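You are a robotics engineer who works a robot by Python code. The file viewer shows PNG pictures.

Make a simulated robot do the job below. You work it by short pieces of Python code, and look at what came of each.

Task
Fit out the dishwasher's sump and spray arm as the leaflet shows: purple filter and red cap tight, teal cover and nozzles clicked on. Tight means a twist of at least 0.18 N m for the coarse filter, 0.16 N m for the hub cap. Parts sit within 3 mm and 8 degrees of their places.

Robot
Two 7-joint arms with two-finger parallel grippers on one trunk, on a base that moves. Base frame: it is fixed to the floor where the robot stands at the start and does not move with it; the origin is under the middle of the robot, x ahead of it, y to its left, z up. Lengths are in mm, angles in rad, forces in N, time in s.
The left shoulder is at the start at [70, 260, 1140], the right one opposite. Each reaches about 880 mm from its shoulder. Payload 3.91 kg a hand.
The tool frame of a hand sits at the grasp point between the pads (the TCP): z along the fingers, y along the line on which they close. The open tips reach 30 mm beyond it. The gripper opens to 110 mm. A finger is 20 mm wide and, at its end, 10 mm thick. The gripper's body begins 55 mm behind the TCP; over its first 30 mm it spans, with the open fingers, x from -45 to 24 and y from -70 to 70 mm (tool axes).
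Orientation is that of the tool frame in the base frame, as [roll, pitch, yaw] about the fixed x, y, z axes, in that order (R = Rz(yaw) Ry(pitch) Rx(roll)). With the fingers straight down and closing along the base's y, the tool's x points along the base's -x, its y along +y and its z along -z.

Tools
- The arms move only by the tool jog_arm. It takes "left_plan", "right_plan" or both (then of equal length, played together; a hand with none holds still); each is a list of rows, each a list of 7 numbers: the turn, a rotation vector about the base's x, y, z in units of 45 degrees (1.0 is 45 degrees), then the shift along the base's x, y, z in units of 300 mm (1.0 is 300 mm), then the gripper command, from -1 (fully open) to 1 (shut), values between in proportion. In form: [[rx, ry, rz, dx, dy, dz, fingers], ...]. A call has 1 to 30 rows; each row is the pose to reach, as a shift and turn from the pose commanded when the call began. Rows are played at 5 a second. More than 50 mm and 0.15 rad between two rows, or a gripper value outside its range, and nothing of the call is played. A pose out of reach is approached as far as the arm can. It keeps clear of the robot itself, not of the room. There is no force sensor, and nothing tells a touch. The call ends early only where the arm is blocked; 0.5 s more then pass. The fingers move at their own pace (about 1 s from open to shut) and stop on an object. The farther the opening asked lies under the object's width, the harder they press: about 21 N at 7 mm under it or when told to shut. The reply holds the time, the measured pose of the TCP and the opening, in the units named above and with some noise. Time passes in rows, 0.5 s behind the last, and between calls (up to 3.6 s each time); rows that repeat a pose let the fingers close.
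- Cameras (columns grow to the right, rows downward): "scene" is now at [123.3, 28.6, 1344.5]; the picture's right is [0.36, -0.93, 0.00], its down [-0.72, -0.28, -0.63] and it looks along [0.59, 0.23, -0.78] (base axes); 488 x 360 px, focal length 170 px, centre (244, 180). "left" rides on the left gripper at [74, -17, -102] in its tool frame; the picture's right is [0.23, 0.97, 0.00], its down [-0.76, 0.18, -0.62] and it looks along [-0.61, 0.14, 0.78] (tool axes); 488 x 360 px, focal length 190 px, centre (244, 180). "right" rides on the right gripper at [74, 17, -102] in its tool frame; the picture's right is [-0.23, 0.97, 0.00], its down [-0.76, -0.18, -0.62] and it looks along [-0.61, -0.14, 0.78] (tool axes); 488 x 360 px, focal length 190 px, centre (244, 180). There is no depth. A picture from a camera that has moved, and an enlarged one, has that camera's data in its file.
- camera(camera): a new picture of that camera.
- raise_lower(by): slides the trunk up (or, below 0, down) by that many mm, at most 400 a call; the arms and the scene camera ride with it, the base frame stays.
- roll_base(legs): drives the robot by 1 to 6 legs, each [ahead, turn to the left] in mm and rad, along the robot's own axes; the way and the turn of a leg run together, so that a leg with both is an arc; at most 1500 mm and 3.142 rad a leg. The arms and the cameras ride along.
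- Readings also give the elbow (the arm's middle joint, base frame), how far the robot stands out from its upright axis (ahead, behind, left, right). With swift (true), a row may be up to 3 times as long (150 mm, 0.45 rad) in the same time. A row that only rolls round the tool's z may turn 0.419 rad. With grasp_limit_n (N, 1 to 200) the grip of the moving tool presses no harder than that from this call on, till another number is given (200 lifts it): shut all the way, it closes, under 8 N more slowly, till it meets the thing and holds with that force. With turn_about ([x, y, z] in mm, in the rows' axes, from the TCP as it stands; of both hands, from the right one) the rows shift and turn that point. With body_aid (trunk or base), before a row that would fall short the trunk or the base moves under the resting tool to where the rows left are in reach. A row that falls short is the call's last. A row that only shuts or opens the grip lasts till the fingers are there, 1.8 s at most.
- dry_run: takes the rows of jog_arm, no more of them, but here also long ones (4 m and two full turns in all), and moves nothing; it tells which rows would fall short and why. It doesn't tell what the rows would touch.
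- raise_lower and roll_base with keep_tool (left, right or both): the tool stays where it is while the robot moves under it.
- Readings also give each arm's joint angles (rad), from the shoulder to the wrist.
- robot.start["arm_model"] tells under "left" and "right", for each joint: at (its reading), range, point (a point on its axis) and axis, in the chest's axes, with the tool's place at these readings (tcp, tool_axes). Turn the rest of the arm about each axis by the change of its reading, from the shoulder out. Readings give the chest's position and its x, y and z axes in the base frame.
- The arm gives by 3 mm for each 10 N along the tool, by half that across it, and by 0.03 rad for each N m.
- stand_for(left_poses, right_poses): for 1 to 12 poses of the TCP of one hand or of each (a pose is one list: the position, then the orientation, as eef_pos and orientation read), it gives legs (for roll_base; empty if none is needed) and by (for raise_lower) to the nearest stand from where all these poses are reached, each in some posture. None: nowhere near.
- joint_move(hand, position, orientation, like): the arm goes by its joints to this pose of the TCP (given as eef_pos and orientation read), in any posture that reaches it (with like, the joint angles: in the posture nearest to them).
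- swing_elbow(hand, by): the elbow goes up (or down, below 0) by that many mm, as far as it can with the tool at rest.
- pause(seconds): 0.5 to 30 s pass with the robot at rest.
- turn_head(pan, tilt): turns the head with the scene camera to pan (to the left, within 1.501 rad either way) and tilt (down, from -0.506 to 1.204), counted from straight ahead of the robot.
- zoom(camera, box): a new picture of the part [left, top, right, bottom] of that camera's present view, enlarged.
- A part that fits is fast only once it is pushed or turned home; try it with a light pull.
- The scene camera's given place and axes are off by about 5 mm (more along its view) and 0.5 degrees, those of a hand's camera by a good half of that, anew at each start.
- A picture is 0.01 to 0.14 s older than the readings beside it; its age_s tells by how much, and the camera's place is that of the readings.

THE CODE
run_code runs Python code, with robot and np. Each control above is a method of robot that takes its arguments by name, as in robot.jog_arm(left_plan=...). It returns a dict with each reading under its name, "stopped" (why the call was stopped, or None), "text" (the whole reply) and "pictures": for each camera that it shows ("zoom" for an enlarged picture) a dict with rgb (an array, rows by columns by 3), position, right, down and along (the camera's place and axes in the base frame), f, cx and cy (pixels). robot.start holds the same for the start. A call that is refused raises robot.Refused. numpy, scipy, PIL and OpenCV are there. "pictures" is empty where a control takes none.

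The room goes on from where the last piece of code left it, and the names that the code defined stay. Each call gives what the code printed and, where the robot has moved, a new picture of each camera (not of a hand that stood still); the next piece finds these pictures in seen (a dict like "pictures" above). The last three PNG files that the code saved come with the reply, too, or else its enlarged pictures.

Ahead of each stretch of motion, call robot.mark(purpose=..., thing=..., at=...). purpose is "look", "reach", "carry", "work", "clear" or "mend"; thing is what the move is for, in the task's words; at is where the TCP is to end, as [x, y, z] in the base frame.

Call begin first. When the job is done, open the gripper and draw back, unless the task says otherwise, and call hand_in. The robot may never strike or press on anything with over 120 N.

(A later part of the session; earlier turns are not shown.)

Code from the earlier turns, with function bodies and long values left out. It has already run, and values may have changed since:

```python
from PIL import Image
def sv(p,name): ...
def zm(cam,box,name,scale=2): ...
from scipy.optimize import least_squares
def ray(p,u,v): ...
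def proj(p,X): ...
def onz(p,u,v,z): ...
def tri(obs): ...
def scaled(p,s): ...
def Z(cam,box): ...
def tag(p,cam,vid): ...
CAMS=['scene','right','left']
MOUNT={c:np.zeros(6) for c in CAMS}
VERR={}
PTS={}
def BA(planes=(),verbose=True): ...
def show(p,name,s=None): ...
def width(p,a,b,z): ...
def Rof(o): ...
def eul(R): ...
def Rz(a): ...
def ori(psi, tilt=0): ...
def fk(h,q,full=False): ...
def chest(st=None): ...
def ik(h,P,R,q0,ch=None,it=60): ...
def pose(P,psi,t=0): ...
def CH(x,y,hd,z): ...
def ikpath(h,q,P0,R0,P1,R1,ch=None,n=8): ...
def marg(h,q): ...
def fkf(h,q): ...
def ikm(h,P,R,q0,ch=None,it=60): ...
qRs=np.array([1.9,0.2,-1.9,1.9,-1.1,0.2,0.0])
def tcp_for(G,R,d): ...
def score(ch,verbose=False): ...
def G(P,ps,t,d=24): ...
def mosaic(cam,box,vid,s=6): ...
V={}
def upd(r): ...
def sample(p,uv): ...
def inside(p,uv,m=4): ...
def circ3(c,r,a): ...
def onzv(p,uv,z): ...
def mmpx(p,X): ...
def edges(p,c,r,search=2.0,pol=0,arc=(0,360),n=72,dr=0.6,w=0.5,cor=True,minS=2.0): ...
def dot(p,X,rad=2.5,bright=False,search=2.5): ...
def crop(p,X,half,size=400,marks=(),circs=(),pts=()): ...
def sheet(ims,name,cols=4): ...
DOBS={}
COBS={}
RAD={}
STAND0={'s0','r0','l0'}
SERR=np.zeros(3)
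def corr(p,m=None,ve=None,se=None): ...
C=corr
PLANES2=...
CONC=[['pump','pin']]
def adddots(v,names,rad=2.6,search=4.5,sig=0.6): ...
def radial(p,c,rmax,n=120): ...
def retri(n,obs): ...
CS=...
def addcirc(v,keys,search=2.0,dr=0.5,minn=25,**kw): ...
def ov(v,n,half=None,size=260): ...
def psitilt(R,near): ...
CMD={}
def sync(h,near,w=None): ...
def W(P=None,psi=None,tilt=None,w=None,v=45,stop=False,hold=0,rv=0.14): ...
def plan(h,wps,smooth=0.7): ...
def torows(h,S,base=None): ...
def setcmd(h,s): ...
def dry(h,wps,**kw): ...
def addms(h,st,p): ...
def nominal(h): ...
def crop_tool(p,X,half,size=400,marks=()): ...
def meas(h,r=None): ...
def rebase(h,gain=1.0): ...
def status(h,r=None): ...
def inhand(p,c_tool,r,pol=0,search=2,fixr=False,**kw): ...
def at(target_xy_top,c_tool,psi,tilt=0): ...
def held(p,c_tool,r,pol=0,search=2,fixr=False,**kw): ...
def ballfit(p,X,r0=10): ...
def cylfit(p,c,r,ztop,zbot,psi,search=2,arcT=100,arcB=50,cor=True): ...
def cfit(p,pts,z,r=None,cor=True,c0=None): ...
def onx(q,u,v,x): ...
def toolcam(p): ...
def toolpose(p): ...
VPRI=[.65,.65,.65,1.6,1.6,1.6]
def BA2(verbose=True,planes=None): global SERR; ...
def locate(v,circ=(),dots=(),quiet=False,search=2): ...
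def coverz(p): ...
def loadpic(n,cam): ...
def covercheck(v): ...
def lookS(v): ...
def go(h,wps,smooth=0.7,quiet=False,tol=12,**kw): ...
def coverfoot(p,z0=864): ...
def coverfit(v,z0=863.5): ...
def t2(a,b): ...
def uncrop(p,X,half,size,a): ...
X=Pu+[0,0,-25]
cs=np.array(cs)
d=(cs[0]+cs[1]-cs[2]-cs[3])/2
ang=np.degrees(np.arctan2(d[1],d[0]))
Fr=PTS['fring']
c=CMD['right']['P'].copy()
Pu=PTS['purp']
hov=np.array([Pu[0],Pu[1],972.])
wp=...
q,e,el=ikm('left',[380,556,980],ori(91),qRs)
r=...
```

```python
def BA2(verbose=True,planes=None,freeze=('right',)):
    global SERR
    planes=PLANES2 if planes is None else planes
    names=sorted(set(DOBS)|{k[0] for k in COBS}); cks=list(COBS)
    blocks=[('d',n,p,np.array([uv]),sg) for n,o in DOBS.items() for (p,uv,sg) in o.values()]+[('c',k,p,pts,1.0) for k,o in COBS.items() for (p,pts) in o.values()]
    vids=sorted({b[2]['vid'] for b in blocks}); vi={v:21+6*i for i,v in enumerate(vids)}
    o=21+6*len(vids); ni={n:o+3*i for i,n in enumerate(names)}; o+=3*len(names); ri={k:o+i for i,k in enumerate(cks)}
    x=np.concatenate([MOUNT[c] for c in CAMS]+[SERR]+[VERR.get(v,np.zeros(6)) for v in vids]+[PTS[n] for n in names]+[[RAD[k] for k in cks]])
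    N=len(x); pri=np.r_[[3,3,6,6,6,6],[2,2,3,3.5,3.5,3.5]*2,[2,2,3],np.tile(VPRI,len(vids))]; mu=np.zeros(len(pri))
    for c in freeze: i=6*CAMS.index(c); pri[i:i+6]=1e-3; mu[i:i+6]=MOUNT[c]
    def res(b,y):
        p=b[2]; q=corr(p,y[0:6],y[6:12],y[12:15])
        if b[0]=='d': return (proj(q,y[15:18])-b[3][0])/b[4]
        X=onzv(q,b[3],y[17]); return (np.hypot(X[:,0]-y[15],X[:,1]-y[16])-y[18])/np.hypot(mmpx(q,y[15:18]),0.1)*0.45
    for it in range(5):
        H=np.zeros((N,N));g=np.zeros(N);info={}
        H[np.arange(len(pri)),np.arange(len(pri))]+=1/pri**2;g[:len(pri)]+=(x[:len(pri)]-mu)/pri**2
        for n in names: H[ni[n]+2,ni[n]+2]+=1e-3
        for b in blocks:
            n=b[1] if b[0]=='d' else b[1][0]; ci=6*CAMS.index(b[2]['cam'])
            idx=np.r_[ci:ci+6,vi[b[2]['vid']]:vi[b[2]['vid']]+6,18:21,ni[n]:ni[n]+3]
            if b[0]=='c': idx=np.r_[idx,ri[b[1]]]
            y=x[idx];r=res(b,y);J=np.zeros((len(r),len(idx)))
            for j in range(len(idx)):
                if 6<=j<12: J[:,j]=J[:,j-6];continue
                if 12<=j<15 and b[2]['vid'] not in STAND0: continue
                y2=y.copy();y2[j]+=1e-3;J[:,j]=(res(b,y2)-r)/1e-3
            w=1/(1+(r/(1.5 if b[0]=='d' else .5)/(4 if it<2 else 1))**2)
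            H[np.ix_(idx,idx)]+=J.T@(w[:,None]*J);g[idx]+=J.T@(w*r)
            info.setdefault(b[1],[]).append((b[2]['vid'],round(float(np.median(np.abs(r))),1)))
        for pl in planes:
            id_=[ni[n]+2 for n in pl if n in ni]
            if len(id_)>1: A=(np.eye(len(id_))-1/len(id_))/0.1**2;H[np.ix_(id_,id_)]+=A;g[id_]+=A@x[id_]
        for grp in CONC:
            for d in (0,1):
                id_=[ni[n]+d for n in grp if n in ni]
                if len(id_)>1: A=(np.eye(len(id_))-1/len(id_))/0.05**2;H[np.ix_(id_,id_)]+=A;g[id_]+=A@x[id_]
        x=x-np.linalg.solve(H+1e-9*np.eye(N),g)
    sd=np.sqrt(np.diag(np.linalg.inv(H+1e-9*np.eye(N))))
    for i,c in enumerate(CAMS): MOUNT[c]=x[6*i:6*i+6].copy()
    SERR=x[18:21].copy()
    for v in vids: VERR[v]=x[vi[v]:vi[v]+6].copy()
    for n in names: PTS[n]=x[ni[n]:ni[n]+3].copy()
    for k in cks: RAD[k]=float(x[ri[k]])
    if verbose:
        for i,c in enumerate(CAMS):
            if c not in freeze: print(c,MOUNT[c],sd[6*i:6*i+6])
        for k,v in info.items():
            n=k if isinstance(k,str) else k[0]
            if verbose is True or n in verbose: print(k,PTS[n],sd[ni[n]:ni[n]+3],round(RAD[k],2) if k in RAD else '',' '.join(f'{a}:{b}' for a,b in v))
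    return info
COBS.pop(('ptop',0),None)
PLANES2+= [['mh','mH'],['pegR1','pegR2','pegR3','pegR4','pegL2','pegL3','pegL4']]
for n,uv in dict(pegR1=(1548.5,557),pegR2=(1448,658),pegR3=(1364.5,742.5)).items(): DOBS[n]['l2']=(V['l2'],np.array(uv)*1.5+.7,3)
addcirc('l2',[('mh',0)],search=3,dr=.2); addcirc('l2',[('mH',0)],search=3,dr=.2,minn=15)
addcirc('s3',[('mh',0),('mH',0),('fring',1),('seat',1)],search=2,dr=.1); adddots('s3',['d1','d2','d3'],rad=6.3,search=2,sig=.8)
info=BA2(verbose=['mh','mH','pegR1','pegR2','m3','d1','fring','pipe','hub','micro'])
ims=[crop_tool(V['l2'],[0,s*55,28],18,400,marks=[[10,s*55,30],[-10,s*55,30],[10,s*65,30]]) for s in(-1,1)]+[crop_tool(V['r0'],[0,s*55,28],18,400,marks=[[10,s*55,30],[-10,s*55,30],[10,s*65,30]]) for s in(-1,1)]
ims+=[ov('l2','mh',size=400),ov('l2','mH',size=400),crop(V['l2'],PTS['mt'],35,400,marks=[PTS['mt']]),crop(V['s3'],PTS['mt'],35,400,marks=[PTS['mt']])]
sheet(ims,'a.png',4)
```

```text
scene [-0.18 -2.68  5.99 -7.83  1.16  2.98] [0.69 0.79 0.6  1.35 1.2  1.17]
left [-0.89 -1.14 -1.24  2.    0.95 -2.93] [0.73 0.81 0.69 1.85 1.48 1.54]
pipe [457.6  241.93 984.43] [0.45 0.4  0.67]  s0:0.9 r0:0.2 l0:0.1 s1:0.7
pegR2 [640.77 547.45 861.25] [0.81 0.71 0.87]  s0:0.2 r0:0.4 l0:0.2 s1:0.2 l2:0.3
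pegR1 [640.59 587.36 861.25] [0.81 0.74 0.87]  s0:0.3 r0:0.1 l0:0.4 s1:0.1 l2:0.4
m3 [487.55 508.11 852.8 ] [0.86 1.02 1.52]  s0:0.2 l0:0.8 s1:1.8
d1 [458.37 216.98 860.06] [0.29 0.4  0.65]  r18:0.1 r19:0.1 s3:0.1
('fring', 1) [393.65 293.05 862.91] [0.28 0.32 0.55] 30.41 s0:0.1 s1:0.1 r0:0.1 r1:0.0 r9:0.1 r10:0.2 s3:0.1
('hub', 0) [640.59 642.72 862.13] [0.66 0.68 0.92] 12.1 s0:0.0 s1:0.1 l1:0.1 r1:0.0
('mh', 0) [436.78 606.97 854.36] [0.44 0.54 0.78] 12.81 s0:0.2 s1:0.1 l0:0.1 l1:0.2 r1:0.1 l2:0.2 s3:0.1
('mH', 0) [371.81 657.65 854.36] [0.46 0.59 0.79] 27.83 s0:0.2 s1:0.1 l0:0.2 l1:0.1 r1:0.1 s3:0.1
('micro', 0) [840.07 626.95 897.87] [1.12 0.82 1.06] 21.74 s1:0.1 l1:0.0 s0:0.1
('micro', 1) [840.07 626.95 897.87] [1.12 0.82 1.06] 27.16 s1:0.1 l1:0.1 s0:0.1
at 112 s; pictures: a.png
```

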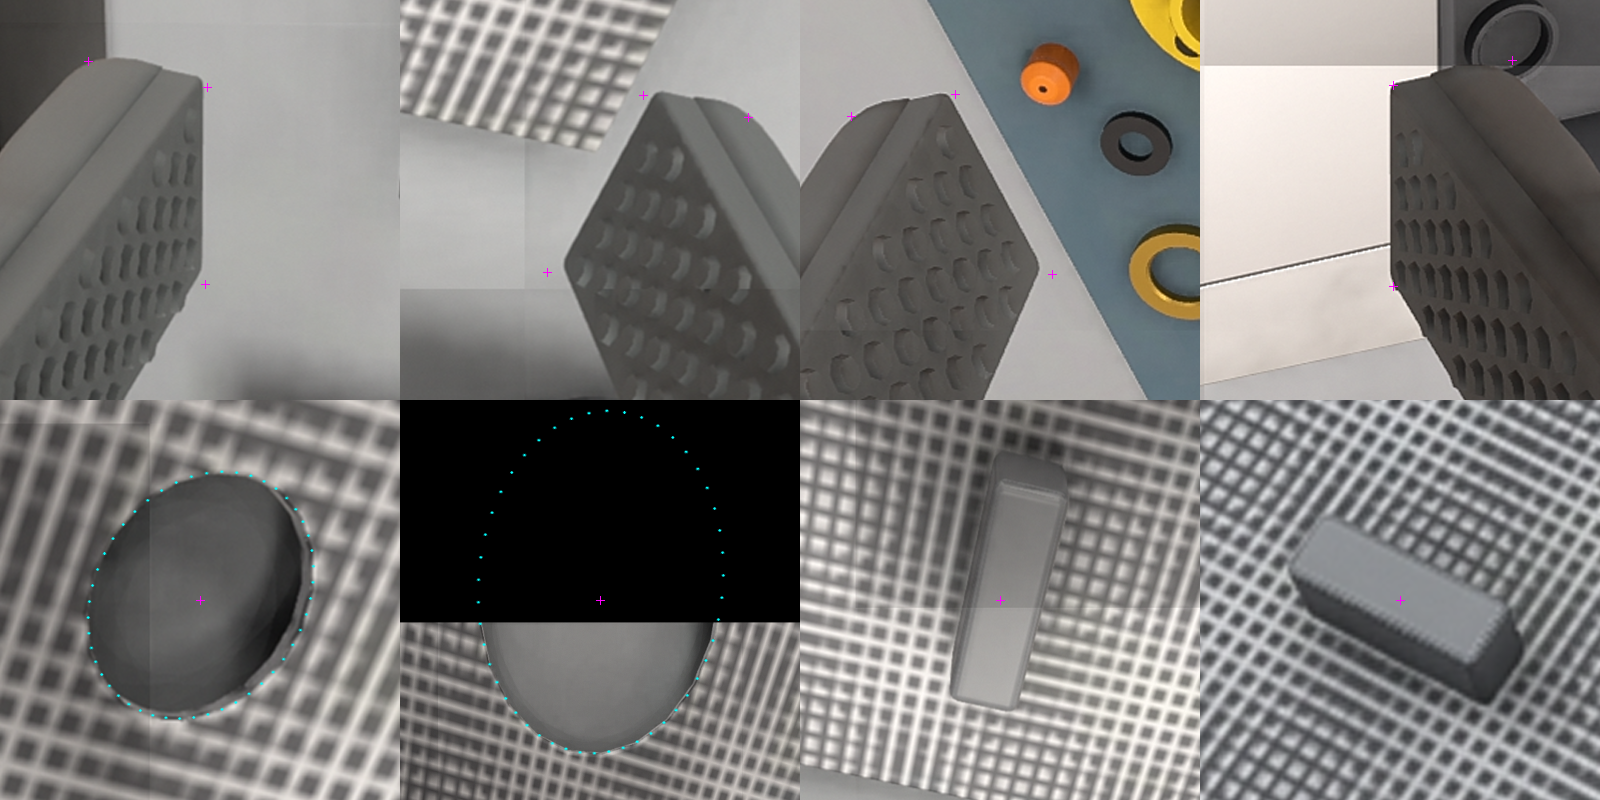

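```python
def linefit(p,A,Bp,search=2.5,n=60,mode='grad',pol=0,show=None):
    """level edge from A to Bp (3D guesses) -> offset at both ends, heading"""
    q=corr(p);A=np.array(A,float);Bp=np.array(Bp,float);d=(Bp-A);L=np.linalg.norm(d);d/=L;nn=np.array([-d[1],d[0],0])
    s=np.linspace(0,L,n);t=np.arange(-search-1,search+1,0.05)
    X=A+s[:,None,None]*d+t[None,:,None]*nn; uv=proj(q,X);I=sample(p,uv);ok=inside(p,uv).all(1)
    g=np.gradient(I,axis=1); S=np.linalg.norm(g,axis=2) if pol==0 else np.maximum(pol*g.mean(2),0); S[~ok]=0
    best=(-1,)
    for a in np.arange(-search,search,.1):
        for b in np.arange(-search,search,.1):
            off=a+(b-a)*s/L; v=np.sqrt(S[np.arange(n),np.round((off-t[0])/.05).astype(int)]).sum()
            if v>best[0]: best=(v,off)
    m=np.abs(t[None]-best[1][:,None])<.4; i=(S*m).argmax(1); k=ok&(S[np.arange(n),i]>0)
    r=least_squares(lambda x:t[i[k]]-x[0]-x[1]*s[k]/L,[best[1][0],best[1][-1]-best[1][0]],loss='cauchy',f_scale=.1)
    A2=A+nn*r.x[0];B2=Bp+nn*(r.x[0]+r.x[1]); dd=B2-A2
    return A2,B2,round(float(np.degrees(np.arctan2(dd[1],dd[0]))),2),round(float(np.median(np.abs(r.fun))),2),int(k.sum())
zs=PTS['mh'][2]; p=V['l2']
print('corners',onz(C(p),550*1.5,557*1.5,zs),onz(C(p),997*1.5,648*1.5,zs))
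for v in ('l2','s3','s1','l0','r1'):
    p=V[v];print(v)
    print(' near',linefit(p,[328.3,512,zs],[325,700,zs]))
    print(' right',linefit(p,[332,506,zs],[484,508.5,zs]))
    print(' far',linefit(p,[487.5,512,zs],[484.4,700,zs]))
X=PTS['mt'];cs=[]
for a,b in (((201,82),(123,115)),((264,94),(90,165)),((217,309),(269,264)),((157,301),(305,208))):
    P_,e=tri([(C(V['l2']),*uncrop(V['l2'],X,35,400,a)),(C(V['s3']),*uncrop(V['s3'],X,35,400,b))]); cs.append(P_); print(P_,e)
```

```text
corners [329.96 505.73 854.36] [488.44 509.2  854.36]
l2
 near (array([329.84, 512.03, 854.36]), array([326.  , 700.02, 854.36]), 91.17, 0.09, 41)
 right (array([332.  , 505.96, 854.36]), array([483.99, 508.85, 854.36]), 1.09, 0.14, 60)
 far (array([487.73, 512.  , 854.36]), array([484.05, 699.99, 854.36]), 91.12, 0.1, 54)
s3
 near (array([329.86, 512.03, 854.36]), array([326.3 , 700.02, 854.36]), 91.08, 0.12, 57)
 right (array([332.01, 505.64, 854.36]), array([484.  , 508.64, 854.36]), 1.13, 0.25, 60)
 far (array([486.02, 511.98, 854.36]), array([482.43, 699.97, 854.36]), 91.09, 0.19, 60)
s1
 near (array([329.89, 512.03, 854.36]), array([326.34, 700.02, 854.36]), 91.08, 0.13, 57)
 right (array([332.  , 505.7 , 854.36]), array([484.  , 508.53, 854.36]), 1.07, 0.25, 60)
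 far (array([485.83, 511.97, 854.36]), array([482.19, 699.96, 854.36]), 91.11, 0.22, 60)
l0
 near (array([328.83, 512.01, 854.36]), array([326.08, 700.02, 854.36]), 90.84, 0.16, 34)
 right (array([332.01, 505.62, 854.36]), array([484.  , 508.46, 854.36]), 1.07, 0.03, 55)
 far (array([487.84, 512.01, 854.36]), array([484.5 , 700.  , 854.36]), 91.02, 0.11, 60)
r1
 near (array([329.69, 512.02, 854.36]), array([326.18, 700.02, 854.36]), 91.07, 0.16, 60)
 right (array([332.01, 505.56, 854.36]), array([484.  , 508.58, 854.36]), 1.14, 0.2, 60)
 far (array([487.79, 512.  , 854.36]), array([484.36, 700.  , 854.36]), 91.05, 0.25, 60)
[378.99 574.62 878.38] [4.9 4.9]
[380.71 576.03 870.16] [4.9 4.9]
[381.65 537.34 870.37] [6. 6.]
[380.29 536.31 877.44] [4.6 4.6]
at 112 s; pictures: none, as the robot has not moved
```

```python
zt=PTS['c1'][2];print([PTS[k] for k in('c1','c2','c3','c4')])
for v in ('s3','s1','r1','r9','r18','r14'):
    p=V[v];print(v)
    for nm,A,B_ in (('near',[349.6,145,zt],[346.4,335,zt]),('far',[509.5,145,zt],[506.5,338,zt]),('right',[356,138,zt],[503,140.7,zt]),('left',[352,341,zt],[501,344,zt])):
        try: print(' ',nm,linefit(p,A,B_,search=2))
        except Exception as e: print(' ',nm,'-')
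Tb=np.array([380.3,556.1,874.2]); zg=PTS['mh'][2]+3+31
r=go('left',[W([Tb[0]-.5,Tb[1]+.3,925],psi=91.1,w=40,v=22),W([Tb[0]-.5,Tb[1]+.3,zg],w=26,v=9,stop=True),W(w=0)])
V['l3']=mosaic('left',[140,0,440,200],'l3');Image.fromarray(V['l3']['rgb']).resize((1500,1000),Image.LANCZOS).save('a.png')
```

```text
[array([506.53, 344.1 , 900.77]), array([346.4 , 341.01, 900.76]), array([349.98, 138.87, 900.76]), array([510.34, 142.35, 900.77])]
s3
  near (array([348.69, 144.98, 900.77]), array([345.23, 334.98, 900.77]), 91.04, 0.04, 60)
  far (array([511.41, 145.03, 900.77]), array([507.71, 338.02, 900.77]), 91.1, 0.12, 60)
  right (array([355.98, 138.88, 900.77]), array([502.98, 141.82, 900.77]), 1.14, 0.07, 60)
  left (array([351.99, 341.61, 900.77]), array([500.99, 344.44, 900.77]), 1.09, 0.09, 60)
s1
  near (array([348.82, 144.99, 900.77]), array([345.18, 334.98, 900.77]), 91.1, 0.06, 60)
  far (array([511.26, 145.03, 900.77]), array([507.67, 338.02, 900.77]), 91.07, 0.12, 60)
  right (array([355.98, 139.3 , 900.77]), array([502.97, 142.21, 900.77]), 1.14, 0.06, 60)
  left (array([351.99, 341.74, 900.77]), array([500.99, 344.55, 900.77]), 1.08, 0.08, 60)
r1
  near (array([348.85, 144.99, 900.77]), array([345.21, 334.98, 900.77]), 91.1, 0.05, 60)
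  far (array([511.37, 145.03, 900.77]), array([507.7 , 338.02, 900.77]), 91.09, 0.09, 60)
  right (array([355.98, 139.17, 900.77]), array([502.98, 142.04, 900.77]), 1.12, 0.06, 60)
  left (array([351.99, 341.71, 900.77]), array([500.99, 344.29, 900.77]), 0.99, 0.15, 60)
r9
  near (array([349.36, 145.  , 900.77]), array([345.71, 334.99, 900.77]), 91.1, 0.03, 39)
  far (array([511.88, 145.04, 900.77]), array([508.39, 338.03, 900.77]), 91.03, 0.03, 56)
numpy/_core/fromnumeric.py:3860: RuntimeWarning: Mean of empty slice.
  return _methods._mean(a, axis=axis, dtype=dtype,
numpy/_core/_methods.py:144: RuntimeWarning: invalid value encountered in scalar divide
  ret = ret.dtype.type(ret / rcount)
  right (array([356.04, 136.  , 900.77]), array([503.04, 138.7 , 900.77]), 1.05, nan, 0)
  left (array([352.  , 341.22, 900.77]), array([501.  , 344.24, 900.77]), 1.16, 0.03, 60)
r18
  near (array([349.67, 145.  , 900.77]), array([346.17, 335.  , 900.77]), 91.05, 0.02, 30)
  far (array([511.5 , 145.03, 900.77]), array([508.5 , 338.03, 900.77]), 90.89, nan, 0)
  right (array([355.97, 139.42, 900.77]), array([502.97, 142.44, 900.77]), 1.18, 0.03, 32)
  left (array([352.04, 339.  , 900.77]), array([501.04, 342.  , 900.77]), 1.15, nan, 0)
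r14
  near (array([351.6 , 145.03, 900.77]), array([348.4 , 335.03, 900.77]), 90.96, nan, 0)
  far (array([511.51, 145.03, 900.77]), array([507.87, 338.02, 900.77]), 91.08, 0.03, 21)
  right (array([355.98, 139.17, 900.77]), array([502.98, 142.04, 900.77]), 1.12, 0.02, 35)
  left (array([352.04, 339.  , 900.77]), array([501.04, 342.  , 900.77]), 1.15, nan, 0)
left t=115.5 cmd [379.8  556.4  888.36] 91.1 0.0 | cam-cmd [-0.81 -1.29  1.35] mrad [ 1.  3. -2.] | eef-cmd [-0.1  -0.6   1.14] w 12.4 q [ 1.4   0.75 -2.17  2.14 -1.   -0.47  1.18] chest z 1343.2
at 116 s; pictures: scene, left, a.png
```

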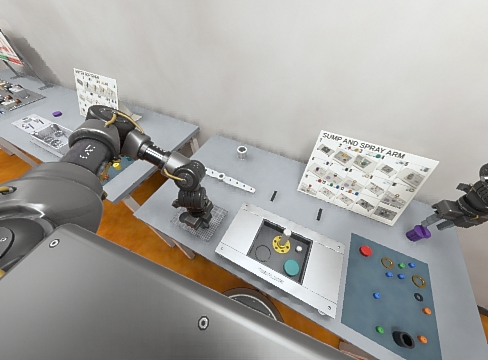

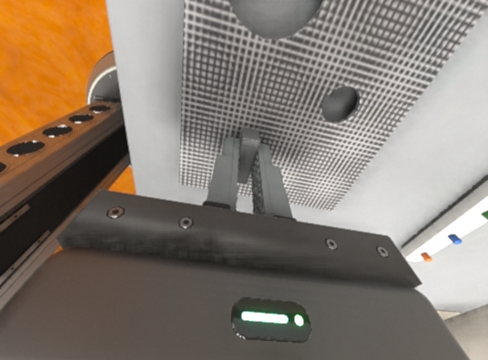

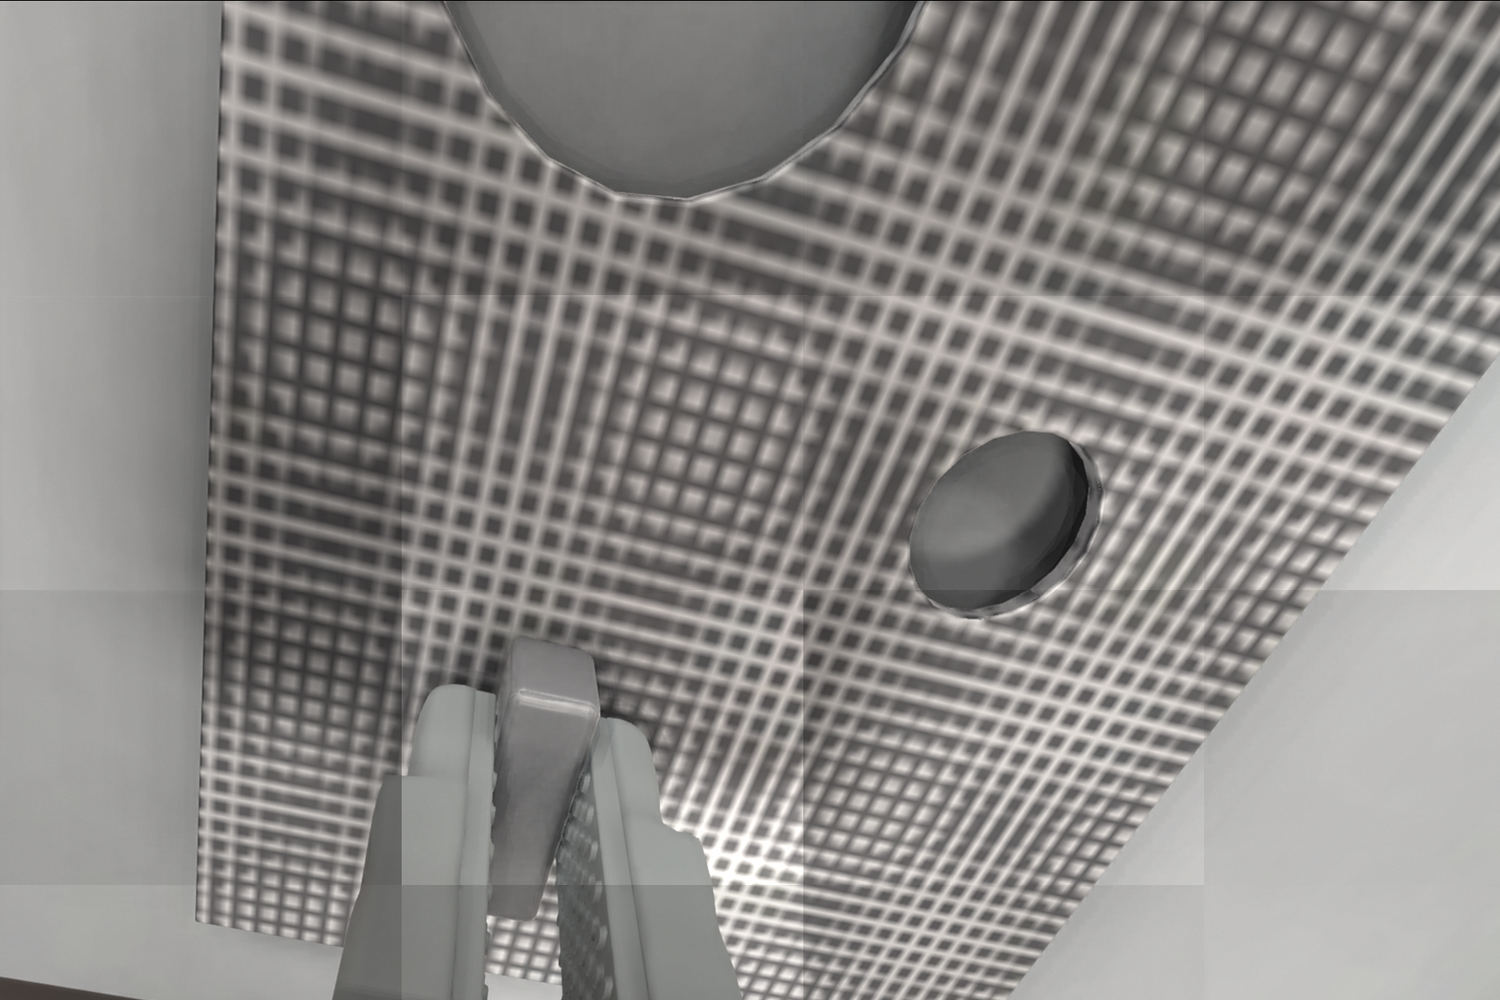

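```python
p=V['l3'];P,R=toolpose(p)
pts=edges(p,PTS['mh'],12.8,search=2.5,pol=-1,dr=.2);x=cfit(p,pts,PTS['mh'][2]);print(x,linefit(p,[329.8,512,zs],[327.5,630,zs]))
IH=R.T@(np.r_[x[0][:2],PTS['mh'][2]]-P);print(IH)
Pi=np.array([458.2,242.1,984.4]); c=CMD['left']['P'].copy()
hov=at([Pi[0],Pi[1],Pi[2]+12],IH,91.1)
wp=[W(c+[0,0,45],v=18),W([420,470,1005],v=38),W([425,370,1048],v=38),W(hov+[3,15,16],v=38),W(hov,v=12,hold=1)]
if dry('left',wp):
    robot.mark(purpose='carry',thing='mesh screen',at=[float(hov[0]),float(hov[1]),936])
    r=go('left',wp)
    V['l4']=mosaic('left',[140,0,440,200],'l4');Image.fromarray(V['l4']['rgb']).resize((1500,1000),Image.LANCZOS).save('a.png')
    V['s4']=mosaic('scene',[235,185,335,290],'s4');Image.fromarray(V['s4']['rgb']).save('b.png')
```

```text
(array([435.9 , 605.54,  12.82]), 0.077, 68) (array([328.03, 511.97, 854.36]), array([325.86, 629.97, 854.36]), 91.05, 0.03, 60)
[49.42 57.87 35.21]
18 rows: every row is in reach
left t=119.3 cmd [ 401.29  191.58 1031.61] 91.1 0.0 | cam-cmd [ 1.36  0.4  -0.36] mrad [ 0.  4. -1.] | eef-cmd [1.81 0.72 0.69] w 12.4 q [ 1.69 -0.28 -1.86  1.92 -1.22  0.    2.07] chest z 1344.2
at 119 s; pictures: scene, left, a.png, b.png
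```

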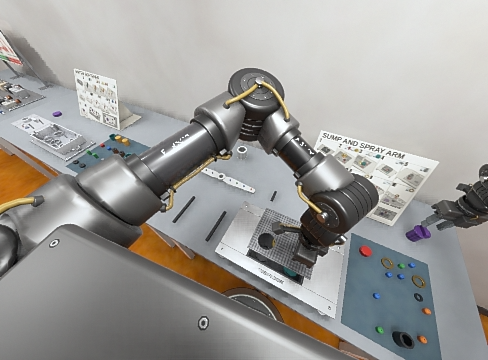

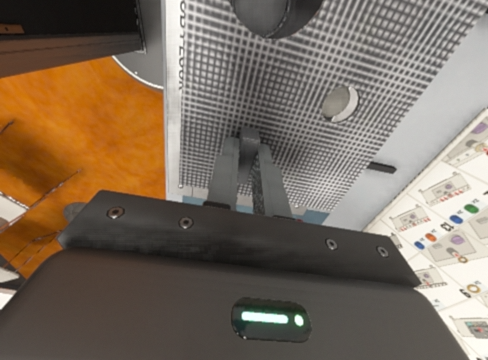

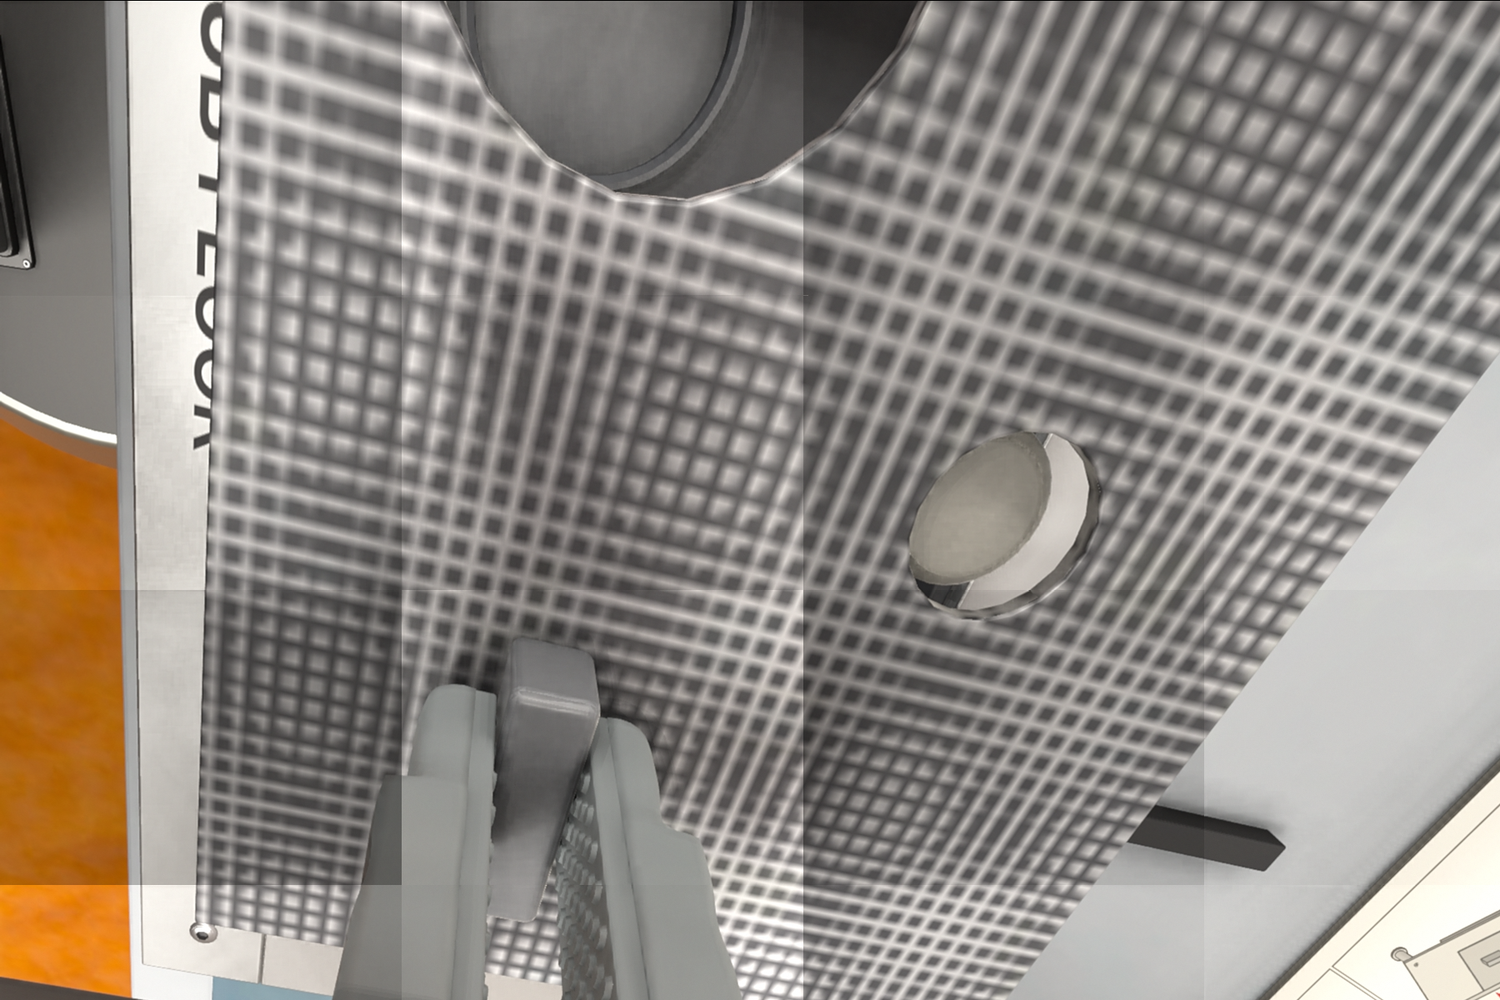

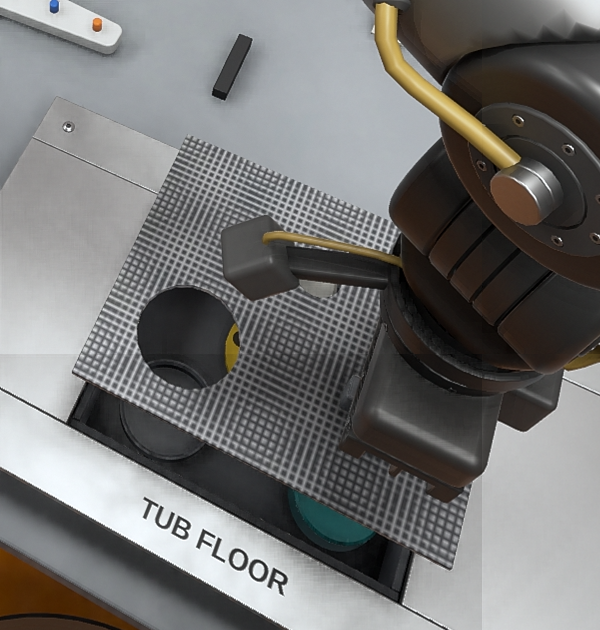

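```python
p=V['l4'];P,R=toolpose(p);h=P+R@IH;print('hole',h)
pts=edges(p,Pi-[0,0,2.5],12,search=2.5,pol=0,dr=.1,arc=(-100,50));x=cfit(p,pts,Pi[2]-2.5,12,c0=Pi);print('pipe',x,cfit(p,pts,Pi[2]-2.5))
pts2=edges(p,Pi,9.36,search=2.5,pol=0,dr=.1,arc=(-100,50));print('flat',cfit(p,pts2,Pi[2],9.36,c0=Pi))
d=h-PTS['mh']
print(linefit(p,np.array([329.8,512,zs])+d,np.array([327.5,630,zs])+d))
print(linefit(p,[312,60,zt],[307.5,290,zt],search=3))
Image.fromarray(crop(p,Pi,25,700,pts=np.vstack([pts,pts2]),marks=[Pi,h])).save('a.png')
```

```text
hole [459.46 242.46 995.8 ]
pipe (array([459.77, 241.67,  12.  ]), 0.069, 69) (array([459.53, 241.76,  12.21]), 0.038, 69)
flat (array([460.82, 241.09,   9.36]), 0.14, 61)
(array([351.63, 147.47, 995.8 ]), array([349.44, 265.47, 995.8 ]), 91.06, 0.03, 60)
(array([313.54,  60.03, 900.77]), array([308.77, 290.02, 900.77]), 91.19, 0.06, 54)
at 119 s; pictures: a.png
```

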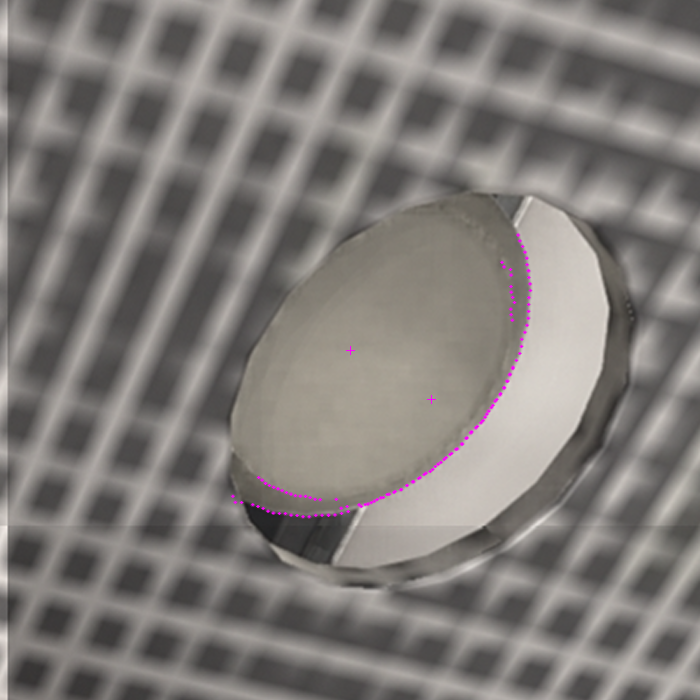

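```python
c=CMD['left']['P'].copy()+[-0.3,-0.6,0]
wp=[W(c+[0,0,-6],v=4),W(c+[0,0,-20],v=5),W(c+[0,0,-82],v=14),W(c+[0,0,-94.6],v=4)]
if dry('left',wp):
    r=go('left',wp)
    V['l5']=mosaic('left',[140,0,440,215],'l5');Image.fromarray(V['l5']['rgb']).resize((1500,1075),Image.LANCZOS).save('a.png')
    P,R=toolpose(V['l5']);print(P+R@IH)
```

```text
14 rows: every row is in reach
left t=122.5 cmd [400.99 190.98 937.01] 91.1 0.0 | cam-cmd [ 0.49 -0.69 -0.54] mrad [-1. -4. -2.] | eef-cmd [0.51 1.02 0.49] w 12.4 q [ 1.46 -0.3  -2.    1.76 -1.2  -0.18  1.94] chest z 1343.9
[458.61 240.69 901.43]
at 122 s; pictures: scene, left, a.png
```

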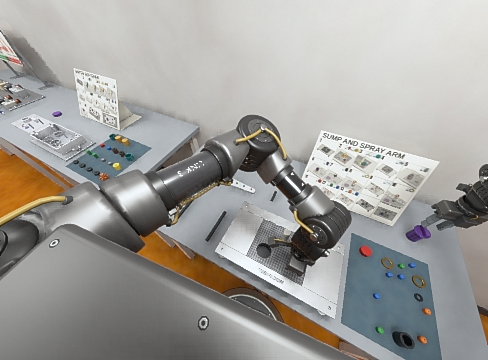

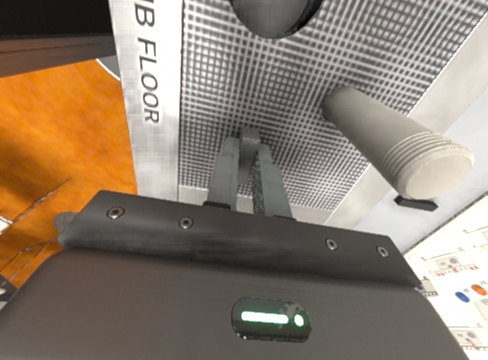

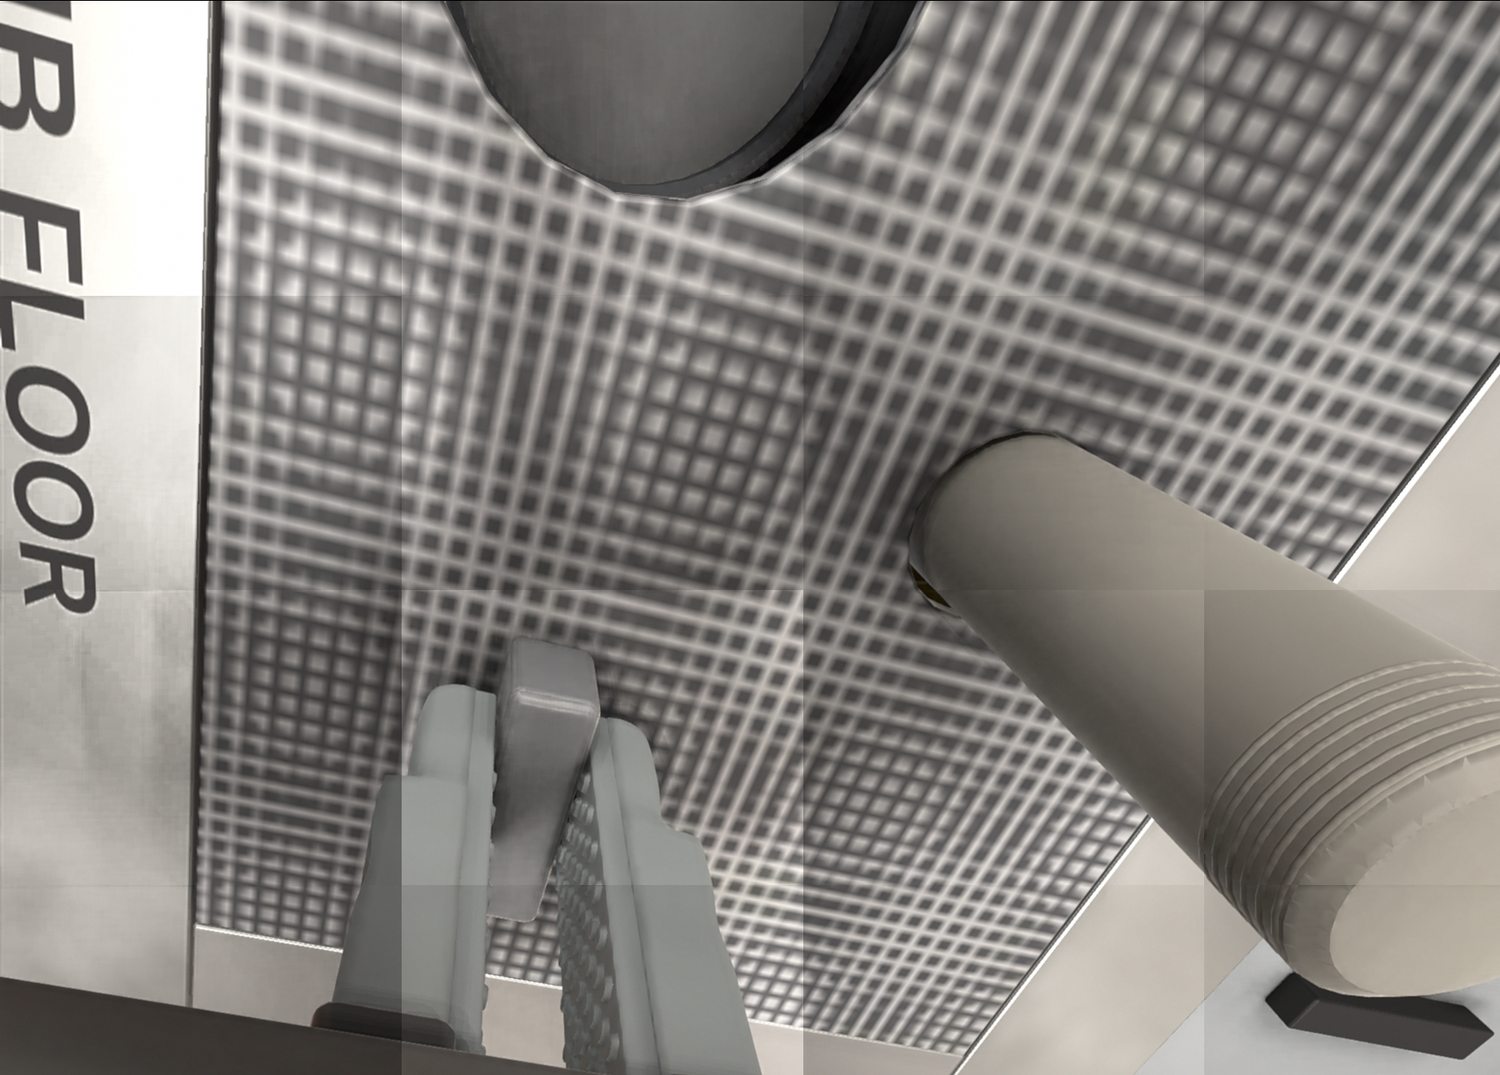

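```python
Mi=PTS['micro'].copy();Fr=PTS['fring'].copy();print(Mi,Fr)
for t in (35,40,45,50):
    o=[]
    for Gp,ps in (([Mi[0],Mi[1],892],10),([Mi[0],Mi[1],950],10),([Fr[0],Fr[1],908],-60),([Fr[0],Fr[1],985],-60),([Fr[0],Fr[1],908],-90),([Fr[0],Fr[1],985],-90),([Fr[0],Fr[1],985],-110)):
        q,e,el=ikm('left',tcp_for(Gp,ori(ps,t),24),ori(ps,t),qRs); m=marg('left',q); o.append((round(float(m.min()),2),int(m.argmin()+1),round(e)))
    print(t,o)
sheet([crop(V[v],Mi-[0,0,30],50,600,marks=[Mi,Mi-[0,0,60]],circs=[(Mi,27.2),(Mi-[0,0,59.5],27)]) for v in('s0','s1','l1')],'a.png',3)
```

```text
[840.07 626.95 897.87] [393.65 293.05 862.91]
35 [(0.31, 4, 0), (0.6, 4, 0), (0.25, 4, 0), (0.07, 4, 0), (0.39, 4, 0), (0.22, 4, 0), (0.36, 4, 0)]
40 [(0.52, 4, 0), (0.76, 4, 0), (0.25, 4, 0), (0.06, 4, 0), (0.41, 4, 0), (0.24, 4, 0), (0.39, 4, 0)]
45 [(0.65, 4, 0), (0.81, 3, 0), (0.26, 4, 0), (0.07, 4, 0), (0.43, 4, 0), (0.25, 4, 0), (0.42, 4, 0)]
50 [(0.73, 4, 0), (0.81, 3, 0), (0.28, 4, 0), (0.08, 4, 0), (0.46, 4, 0), (0.28, 4, 0), (0.45, 4, 0)]
at 122 s; pictures: a.png
```

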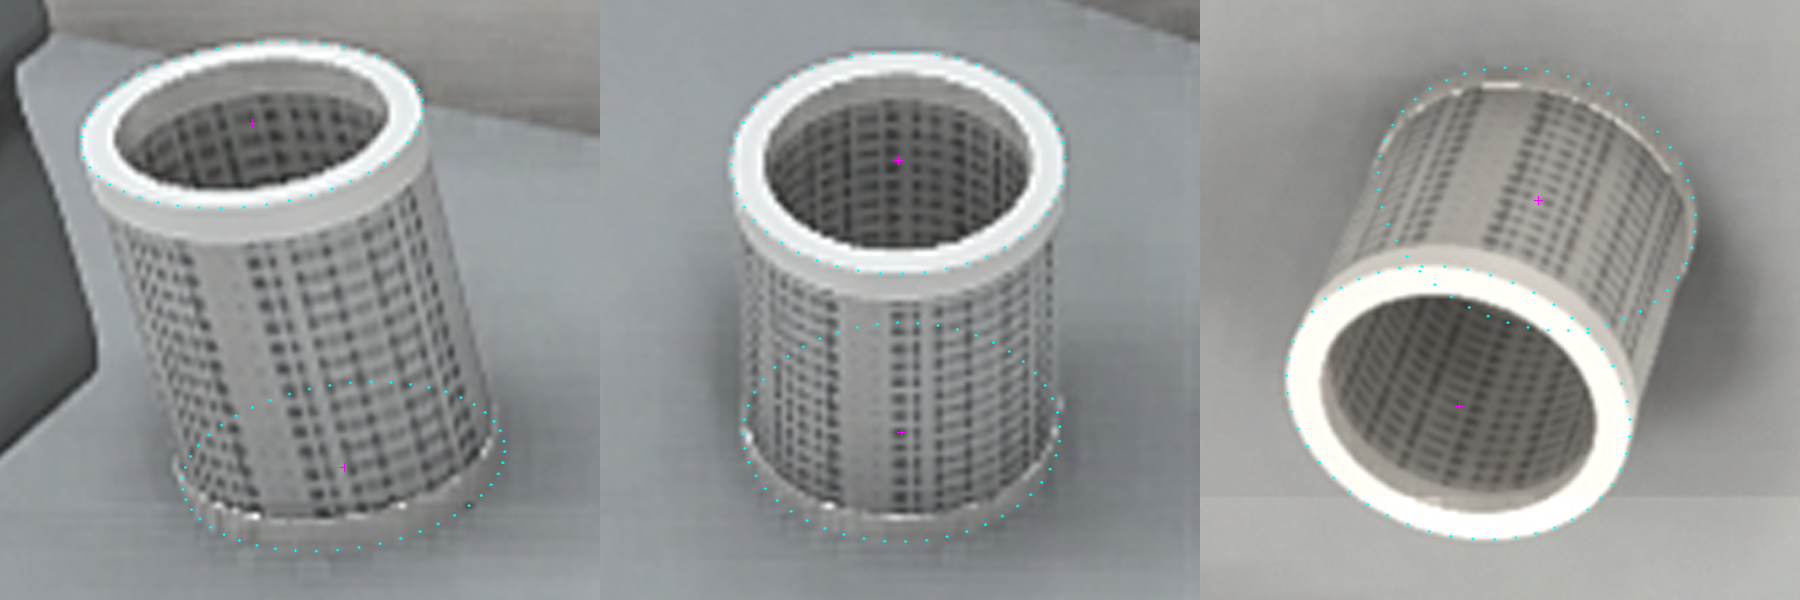

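```python
c=CMD['left']['P'].copy()
r=go('left',[W(c+[0,0,-1.2],v=3,stop=True),W(w=26)],quiet=True)
GM=np.array([-1,0,22.9]); hov=at(Mi+[0,0,42],GM,10,38)
wp=[W(c+[0,0,30],v=18),W([405,230,1025],v=35,w=40),W([560,430,1040],psi=55,tilt=10,w=70),W(hov+[-40,-15,45],psi=15,tilt=35,w=76),W(hov,psi=10,tilt=38,v=25,hold=1)]
if dry('left',wp):
    robot.mark(purpose='reach',thing='fine (micro) filter',at=[float(x) for x in hov-[0,0,42]])
    r=go('left',wp)
    V['l6']=mosaic('left',[170,90,330,209],'l6');Image.fromarray(V['l6']['rgb']).save('a.png')
    V['s5']=mosaic('scene',[235,205,325,295],'s5');Image.fromarray(V['s5']['rgb']).resize((1080,1080),Image.LANCZOS).save('b.png')
```

```text
22 rows: every row is in reach
left t=127.9 cmd [826.97 624.64 958.54] 10.0 38.0 | cam-cmd [0.21 0.86 0.14] mrad [4. 4. 2.] | eef-cmd [-0.17  1.76  0.56] w 75.8 q [ 1.42  0.29 -2.15  0.7  -0.5  -0.05 -0.89] chest z 1346.0
at 128 s; pictures: scene, left, a.png, b.png
```

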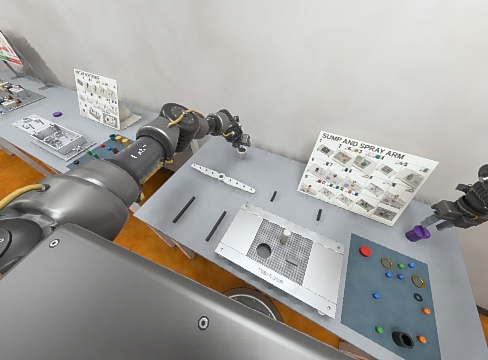

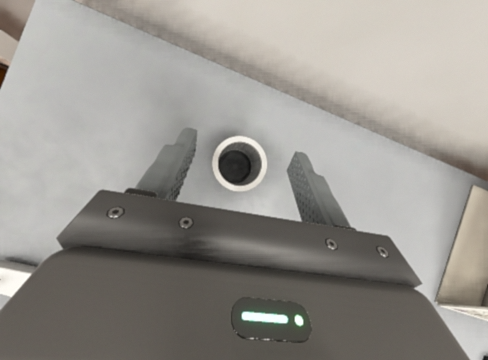

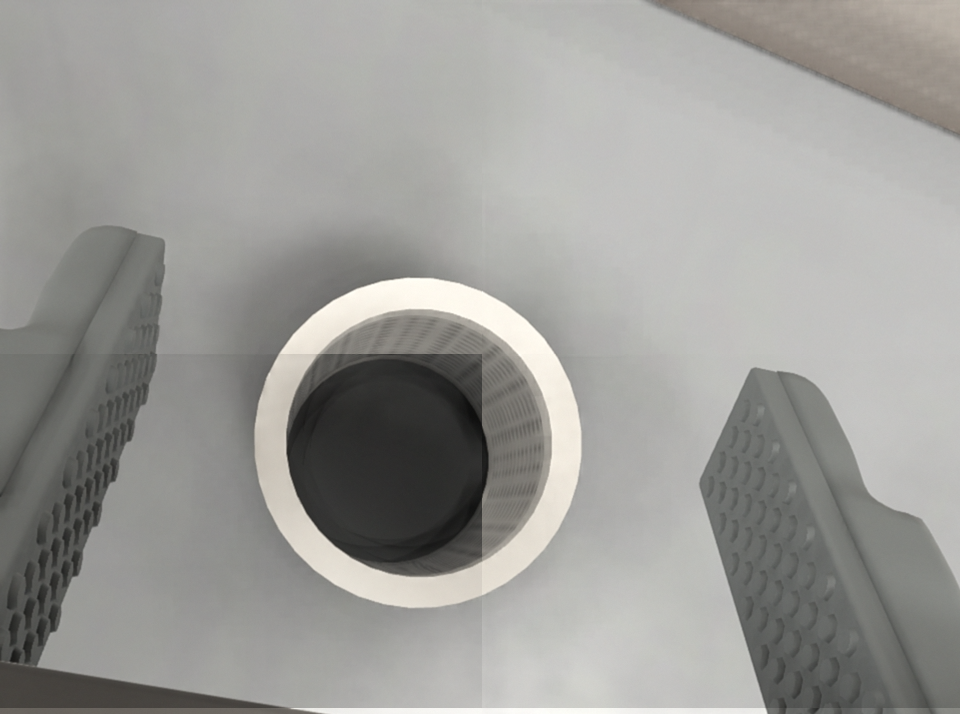

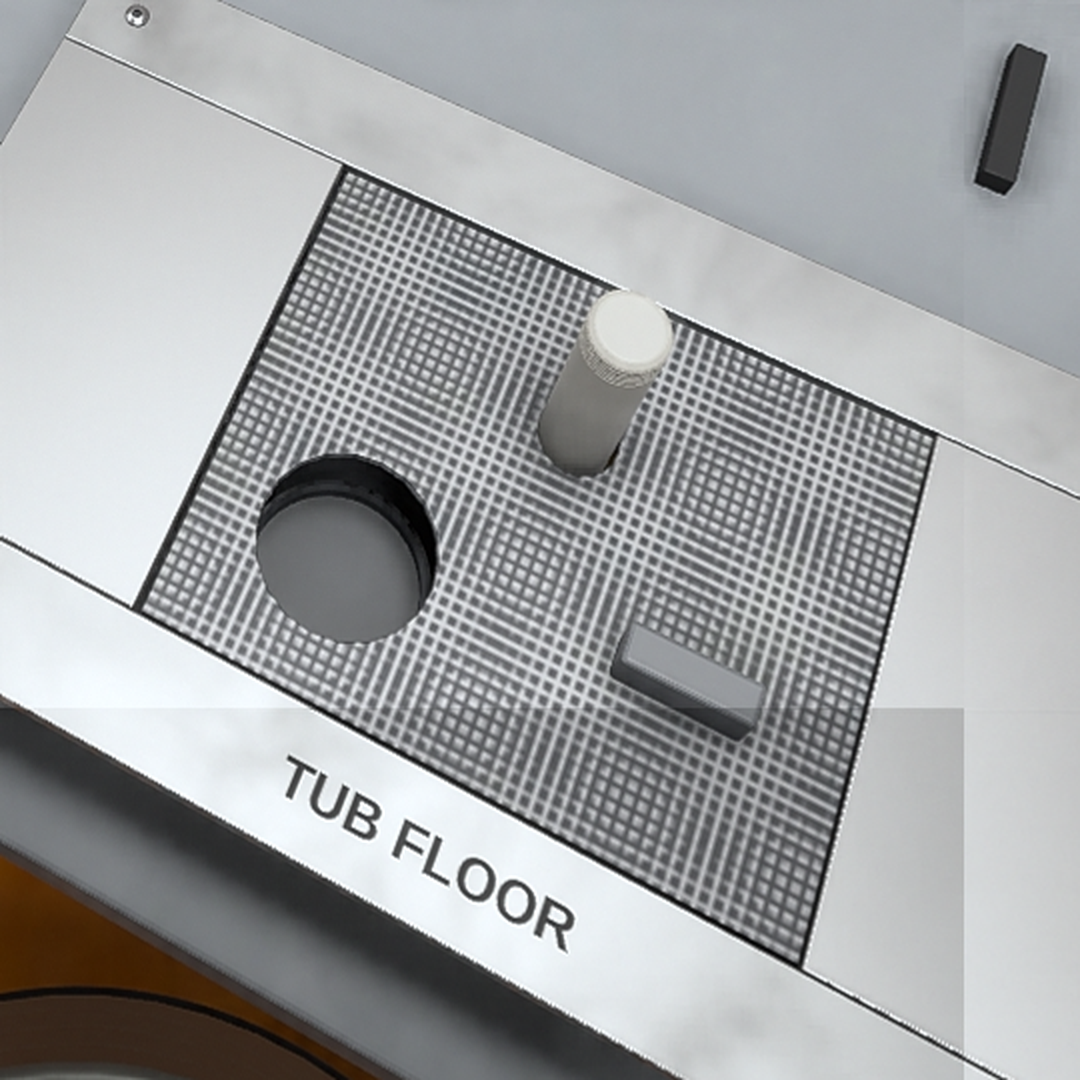

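```python
addcirc('l6',[('micro',0),('micro',1)],search=2.5,dr=.3)
for n,uv in dict(c1=(344,165),c2=(131,606),c3=(802,967),c4=(937,435)).items(): DOBS[n]['s5']=(V['s5'],np.array(uv)/2+.25,1.0)
DOBS['sFL']['s5']=(V['s5'],np.array([137.5,15.5])/2,1.0)
CS['H',0]=(27.8,-1);RAD['H',0]=27.8;PTS['H']=np.array([393.5,293,900.8]);PLANES2.append(['H','c1'])
addcirc('s5',[('H',0)],search=2,dr=.2); addcirc('s5',[('fring',1)],search=1.5,dr=.1,arc=(-60,60),n=50,minn=15)
info=BA2(verbose=['micro','H','c1','c2','c3','c4','fring'])
Mi=PTS['micro'].copy(); P,R=toolpose(V['l6']); e0=P-CMD['left']['P']; print(e0)
print(cfit(V['s5'],edges(V['s5'],Pi,9.36,search=2,pol=1),Pi[2]))
tg=at(Mi,GM,10,38)-e0*0.7
r=go('left',[W(tg+[0,0,14],v=16),W(tg,w=68,v=7,stop=True),W(w=0)])
V['l7']=mosaic('left',[170,90,330,209],'l7');p=V['l7'];Image.fromarray(p['rgb']).save('a.png')
P,R=toolpose(p);IH=held(p,R.T@(Mi-P),21.74,pol=-1,search=3)
```

```text
scene [-0.11 -2.54  6.07 -7.66  1.16  2.94] [0.68 0.77 0.58 1.27 1.12 1.09]
left [-1.14 -1.13 -1.12  2.08  0.84 -2.41] [0.61 0.74 0.67 1.84 1.46 1.42]
c1 [506.52 343.98 900.76] [0.45 0.44 0.6 ]  s0:0.3 r0:1.0 l0:0.2 s1:0.6 r9:0.3 s5:0.3
c2 [346.35 341.11 900.74] [0.37 0.47 0.6 ]  s0:0.4 r0:0.3 s1:1.4 r9:0.4 s5:0.5
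c3 [350.02 138.84 900.74] [0.4  0.37 0.61]  s0:0.8 r0:0.4 s1:0.5 s5:0.1
c4 [510.32 142.26 900.75] [0.51 0.41 0.6 ]  s0:0.2 l0:0.1 s1:0.1 s5:0.1
('fring', 1) [393.63 293.01 862.97] [0.26 0.3  0.53] 30.4 s0:0.1 s1:0.1 r0:0.1 r1:0.0 r9:0.1 r10:0.2 s3:0.1
('micro', 0) [839.27 626.4  898.61] [0.68 0.53 0.82] 21.93 s1:0.1 l1:0.1 s0:0.1 l6:0.1
('micro', 1) [839.27 626.4  898.61] [0.68 0.53 0.82] 27.06 s1:0.1 l1:0.1 s0:0.1 l6:0.1
('H', 0) [392.16 292.05 900.76] [0.61 0.57 0.62] 27.66 s5:0.1
[ 0.3   1.01 -0.06]
(array([458.65, 242.11,  10.02]), 0.049, 29)
left t=130.5 cmd [825.95 623.38 917.31] 10.0 38.0 | cam-cmd [-0.9   0.04  0.3 ] mrad [-3.  1.  4.] | eef-cmd [0.25 0.32 0.79] w 52.9 q [ 1.32  0.23 -2.15  0.54 -0.44 -0.   -0.91] chest z 1346.0
held [-0.01  0.24 24.08] r 22.16 err 0.03 69 world [839.66 625.76 898.61]
at 131 s; pictures: scene, left, a.png
```

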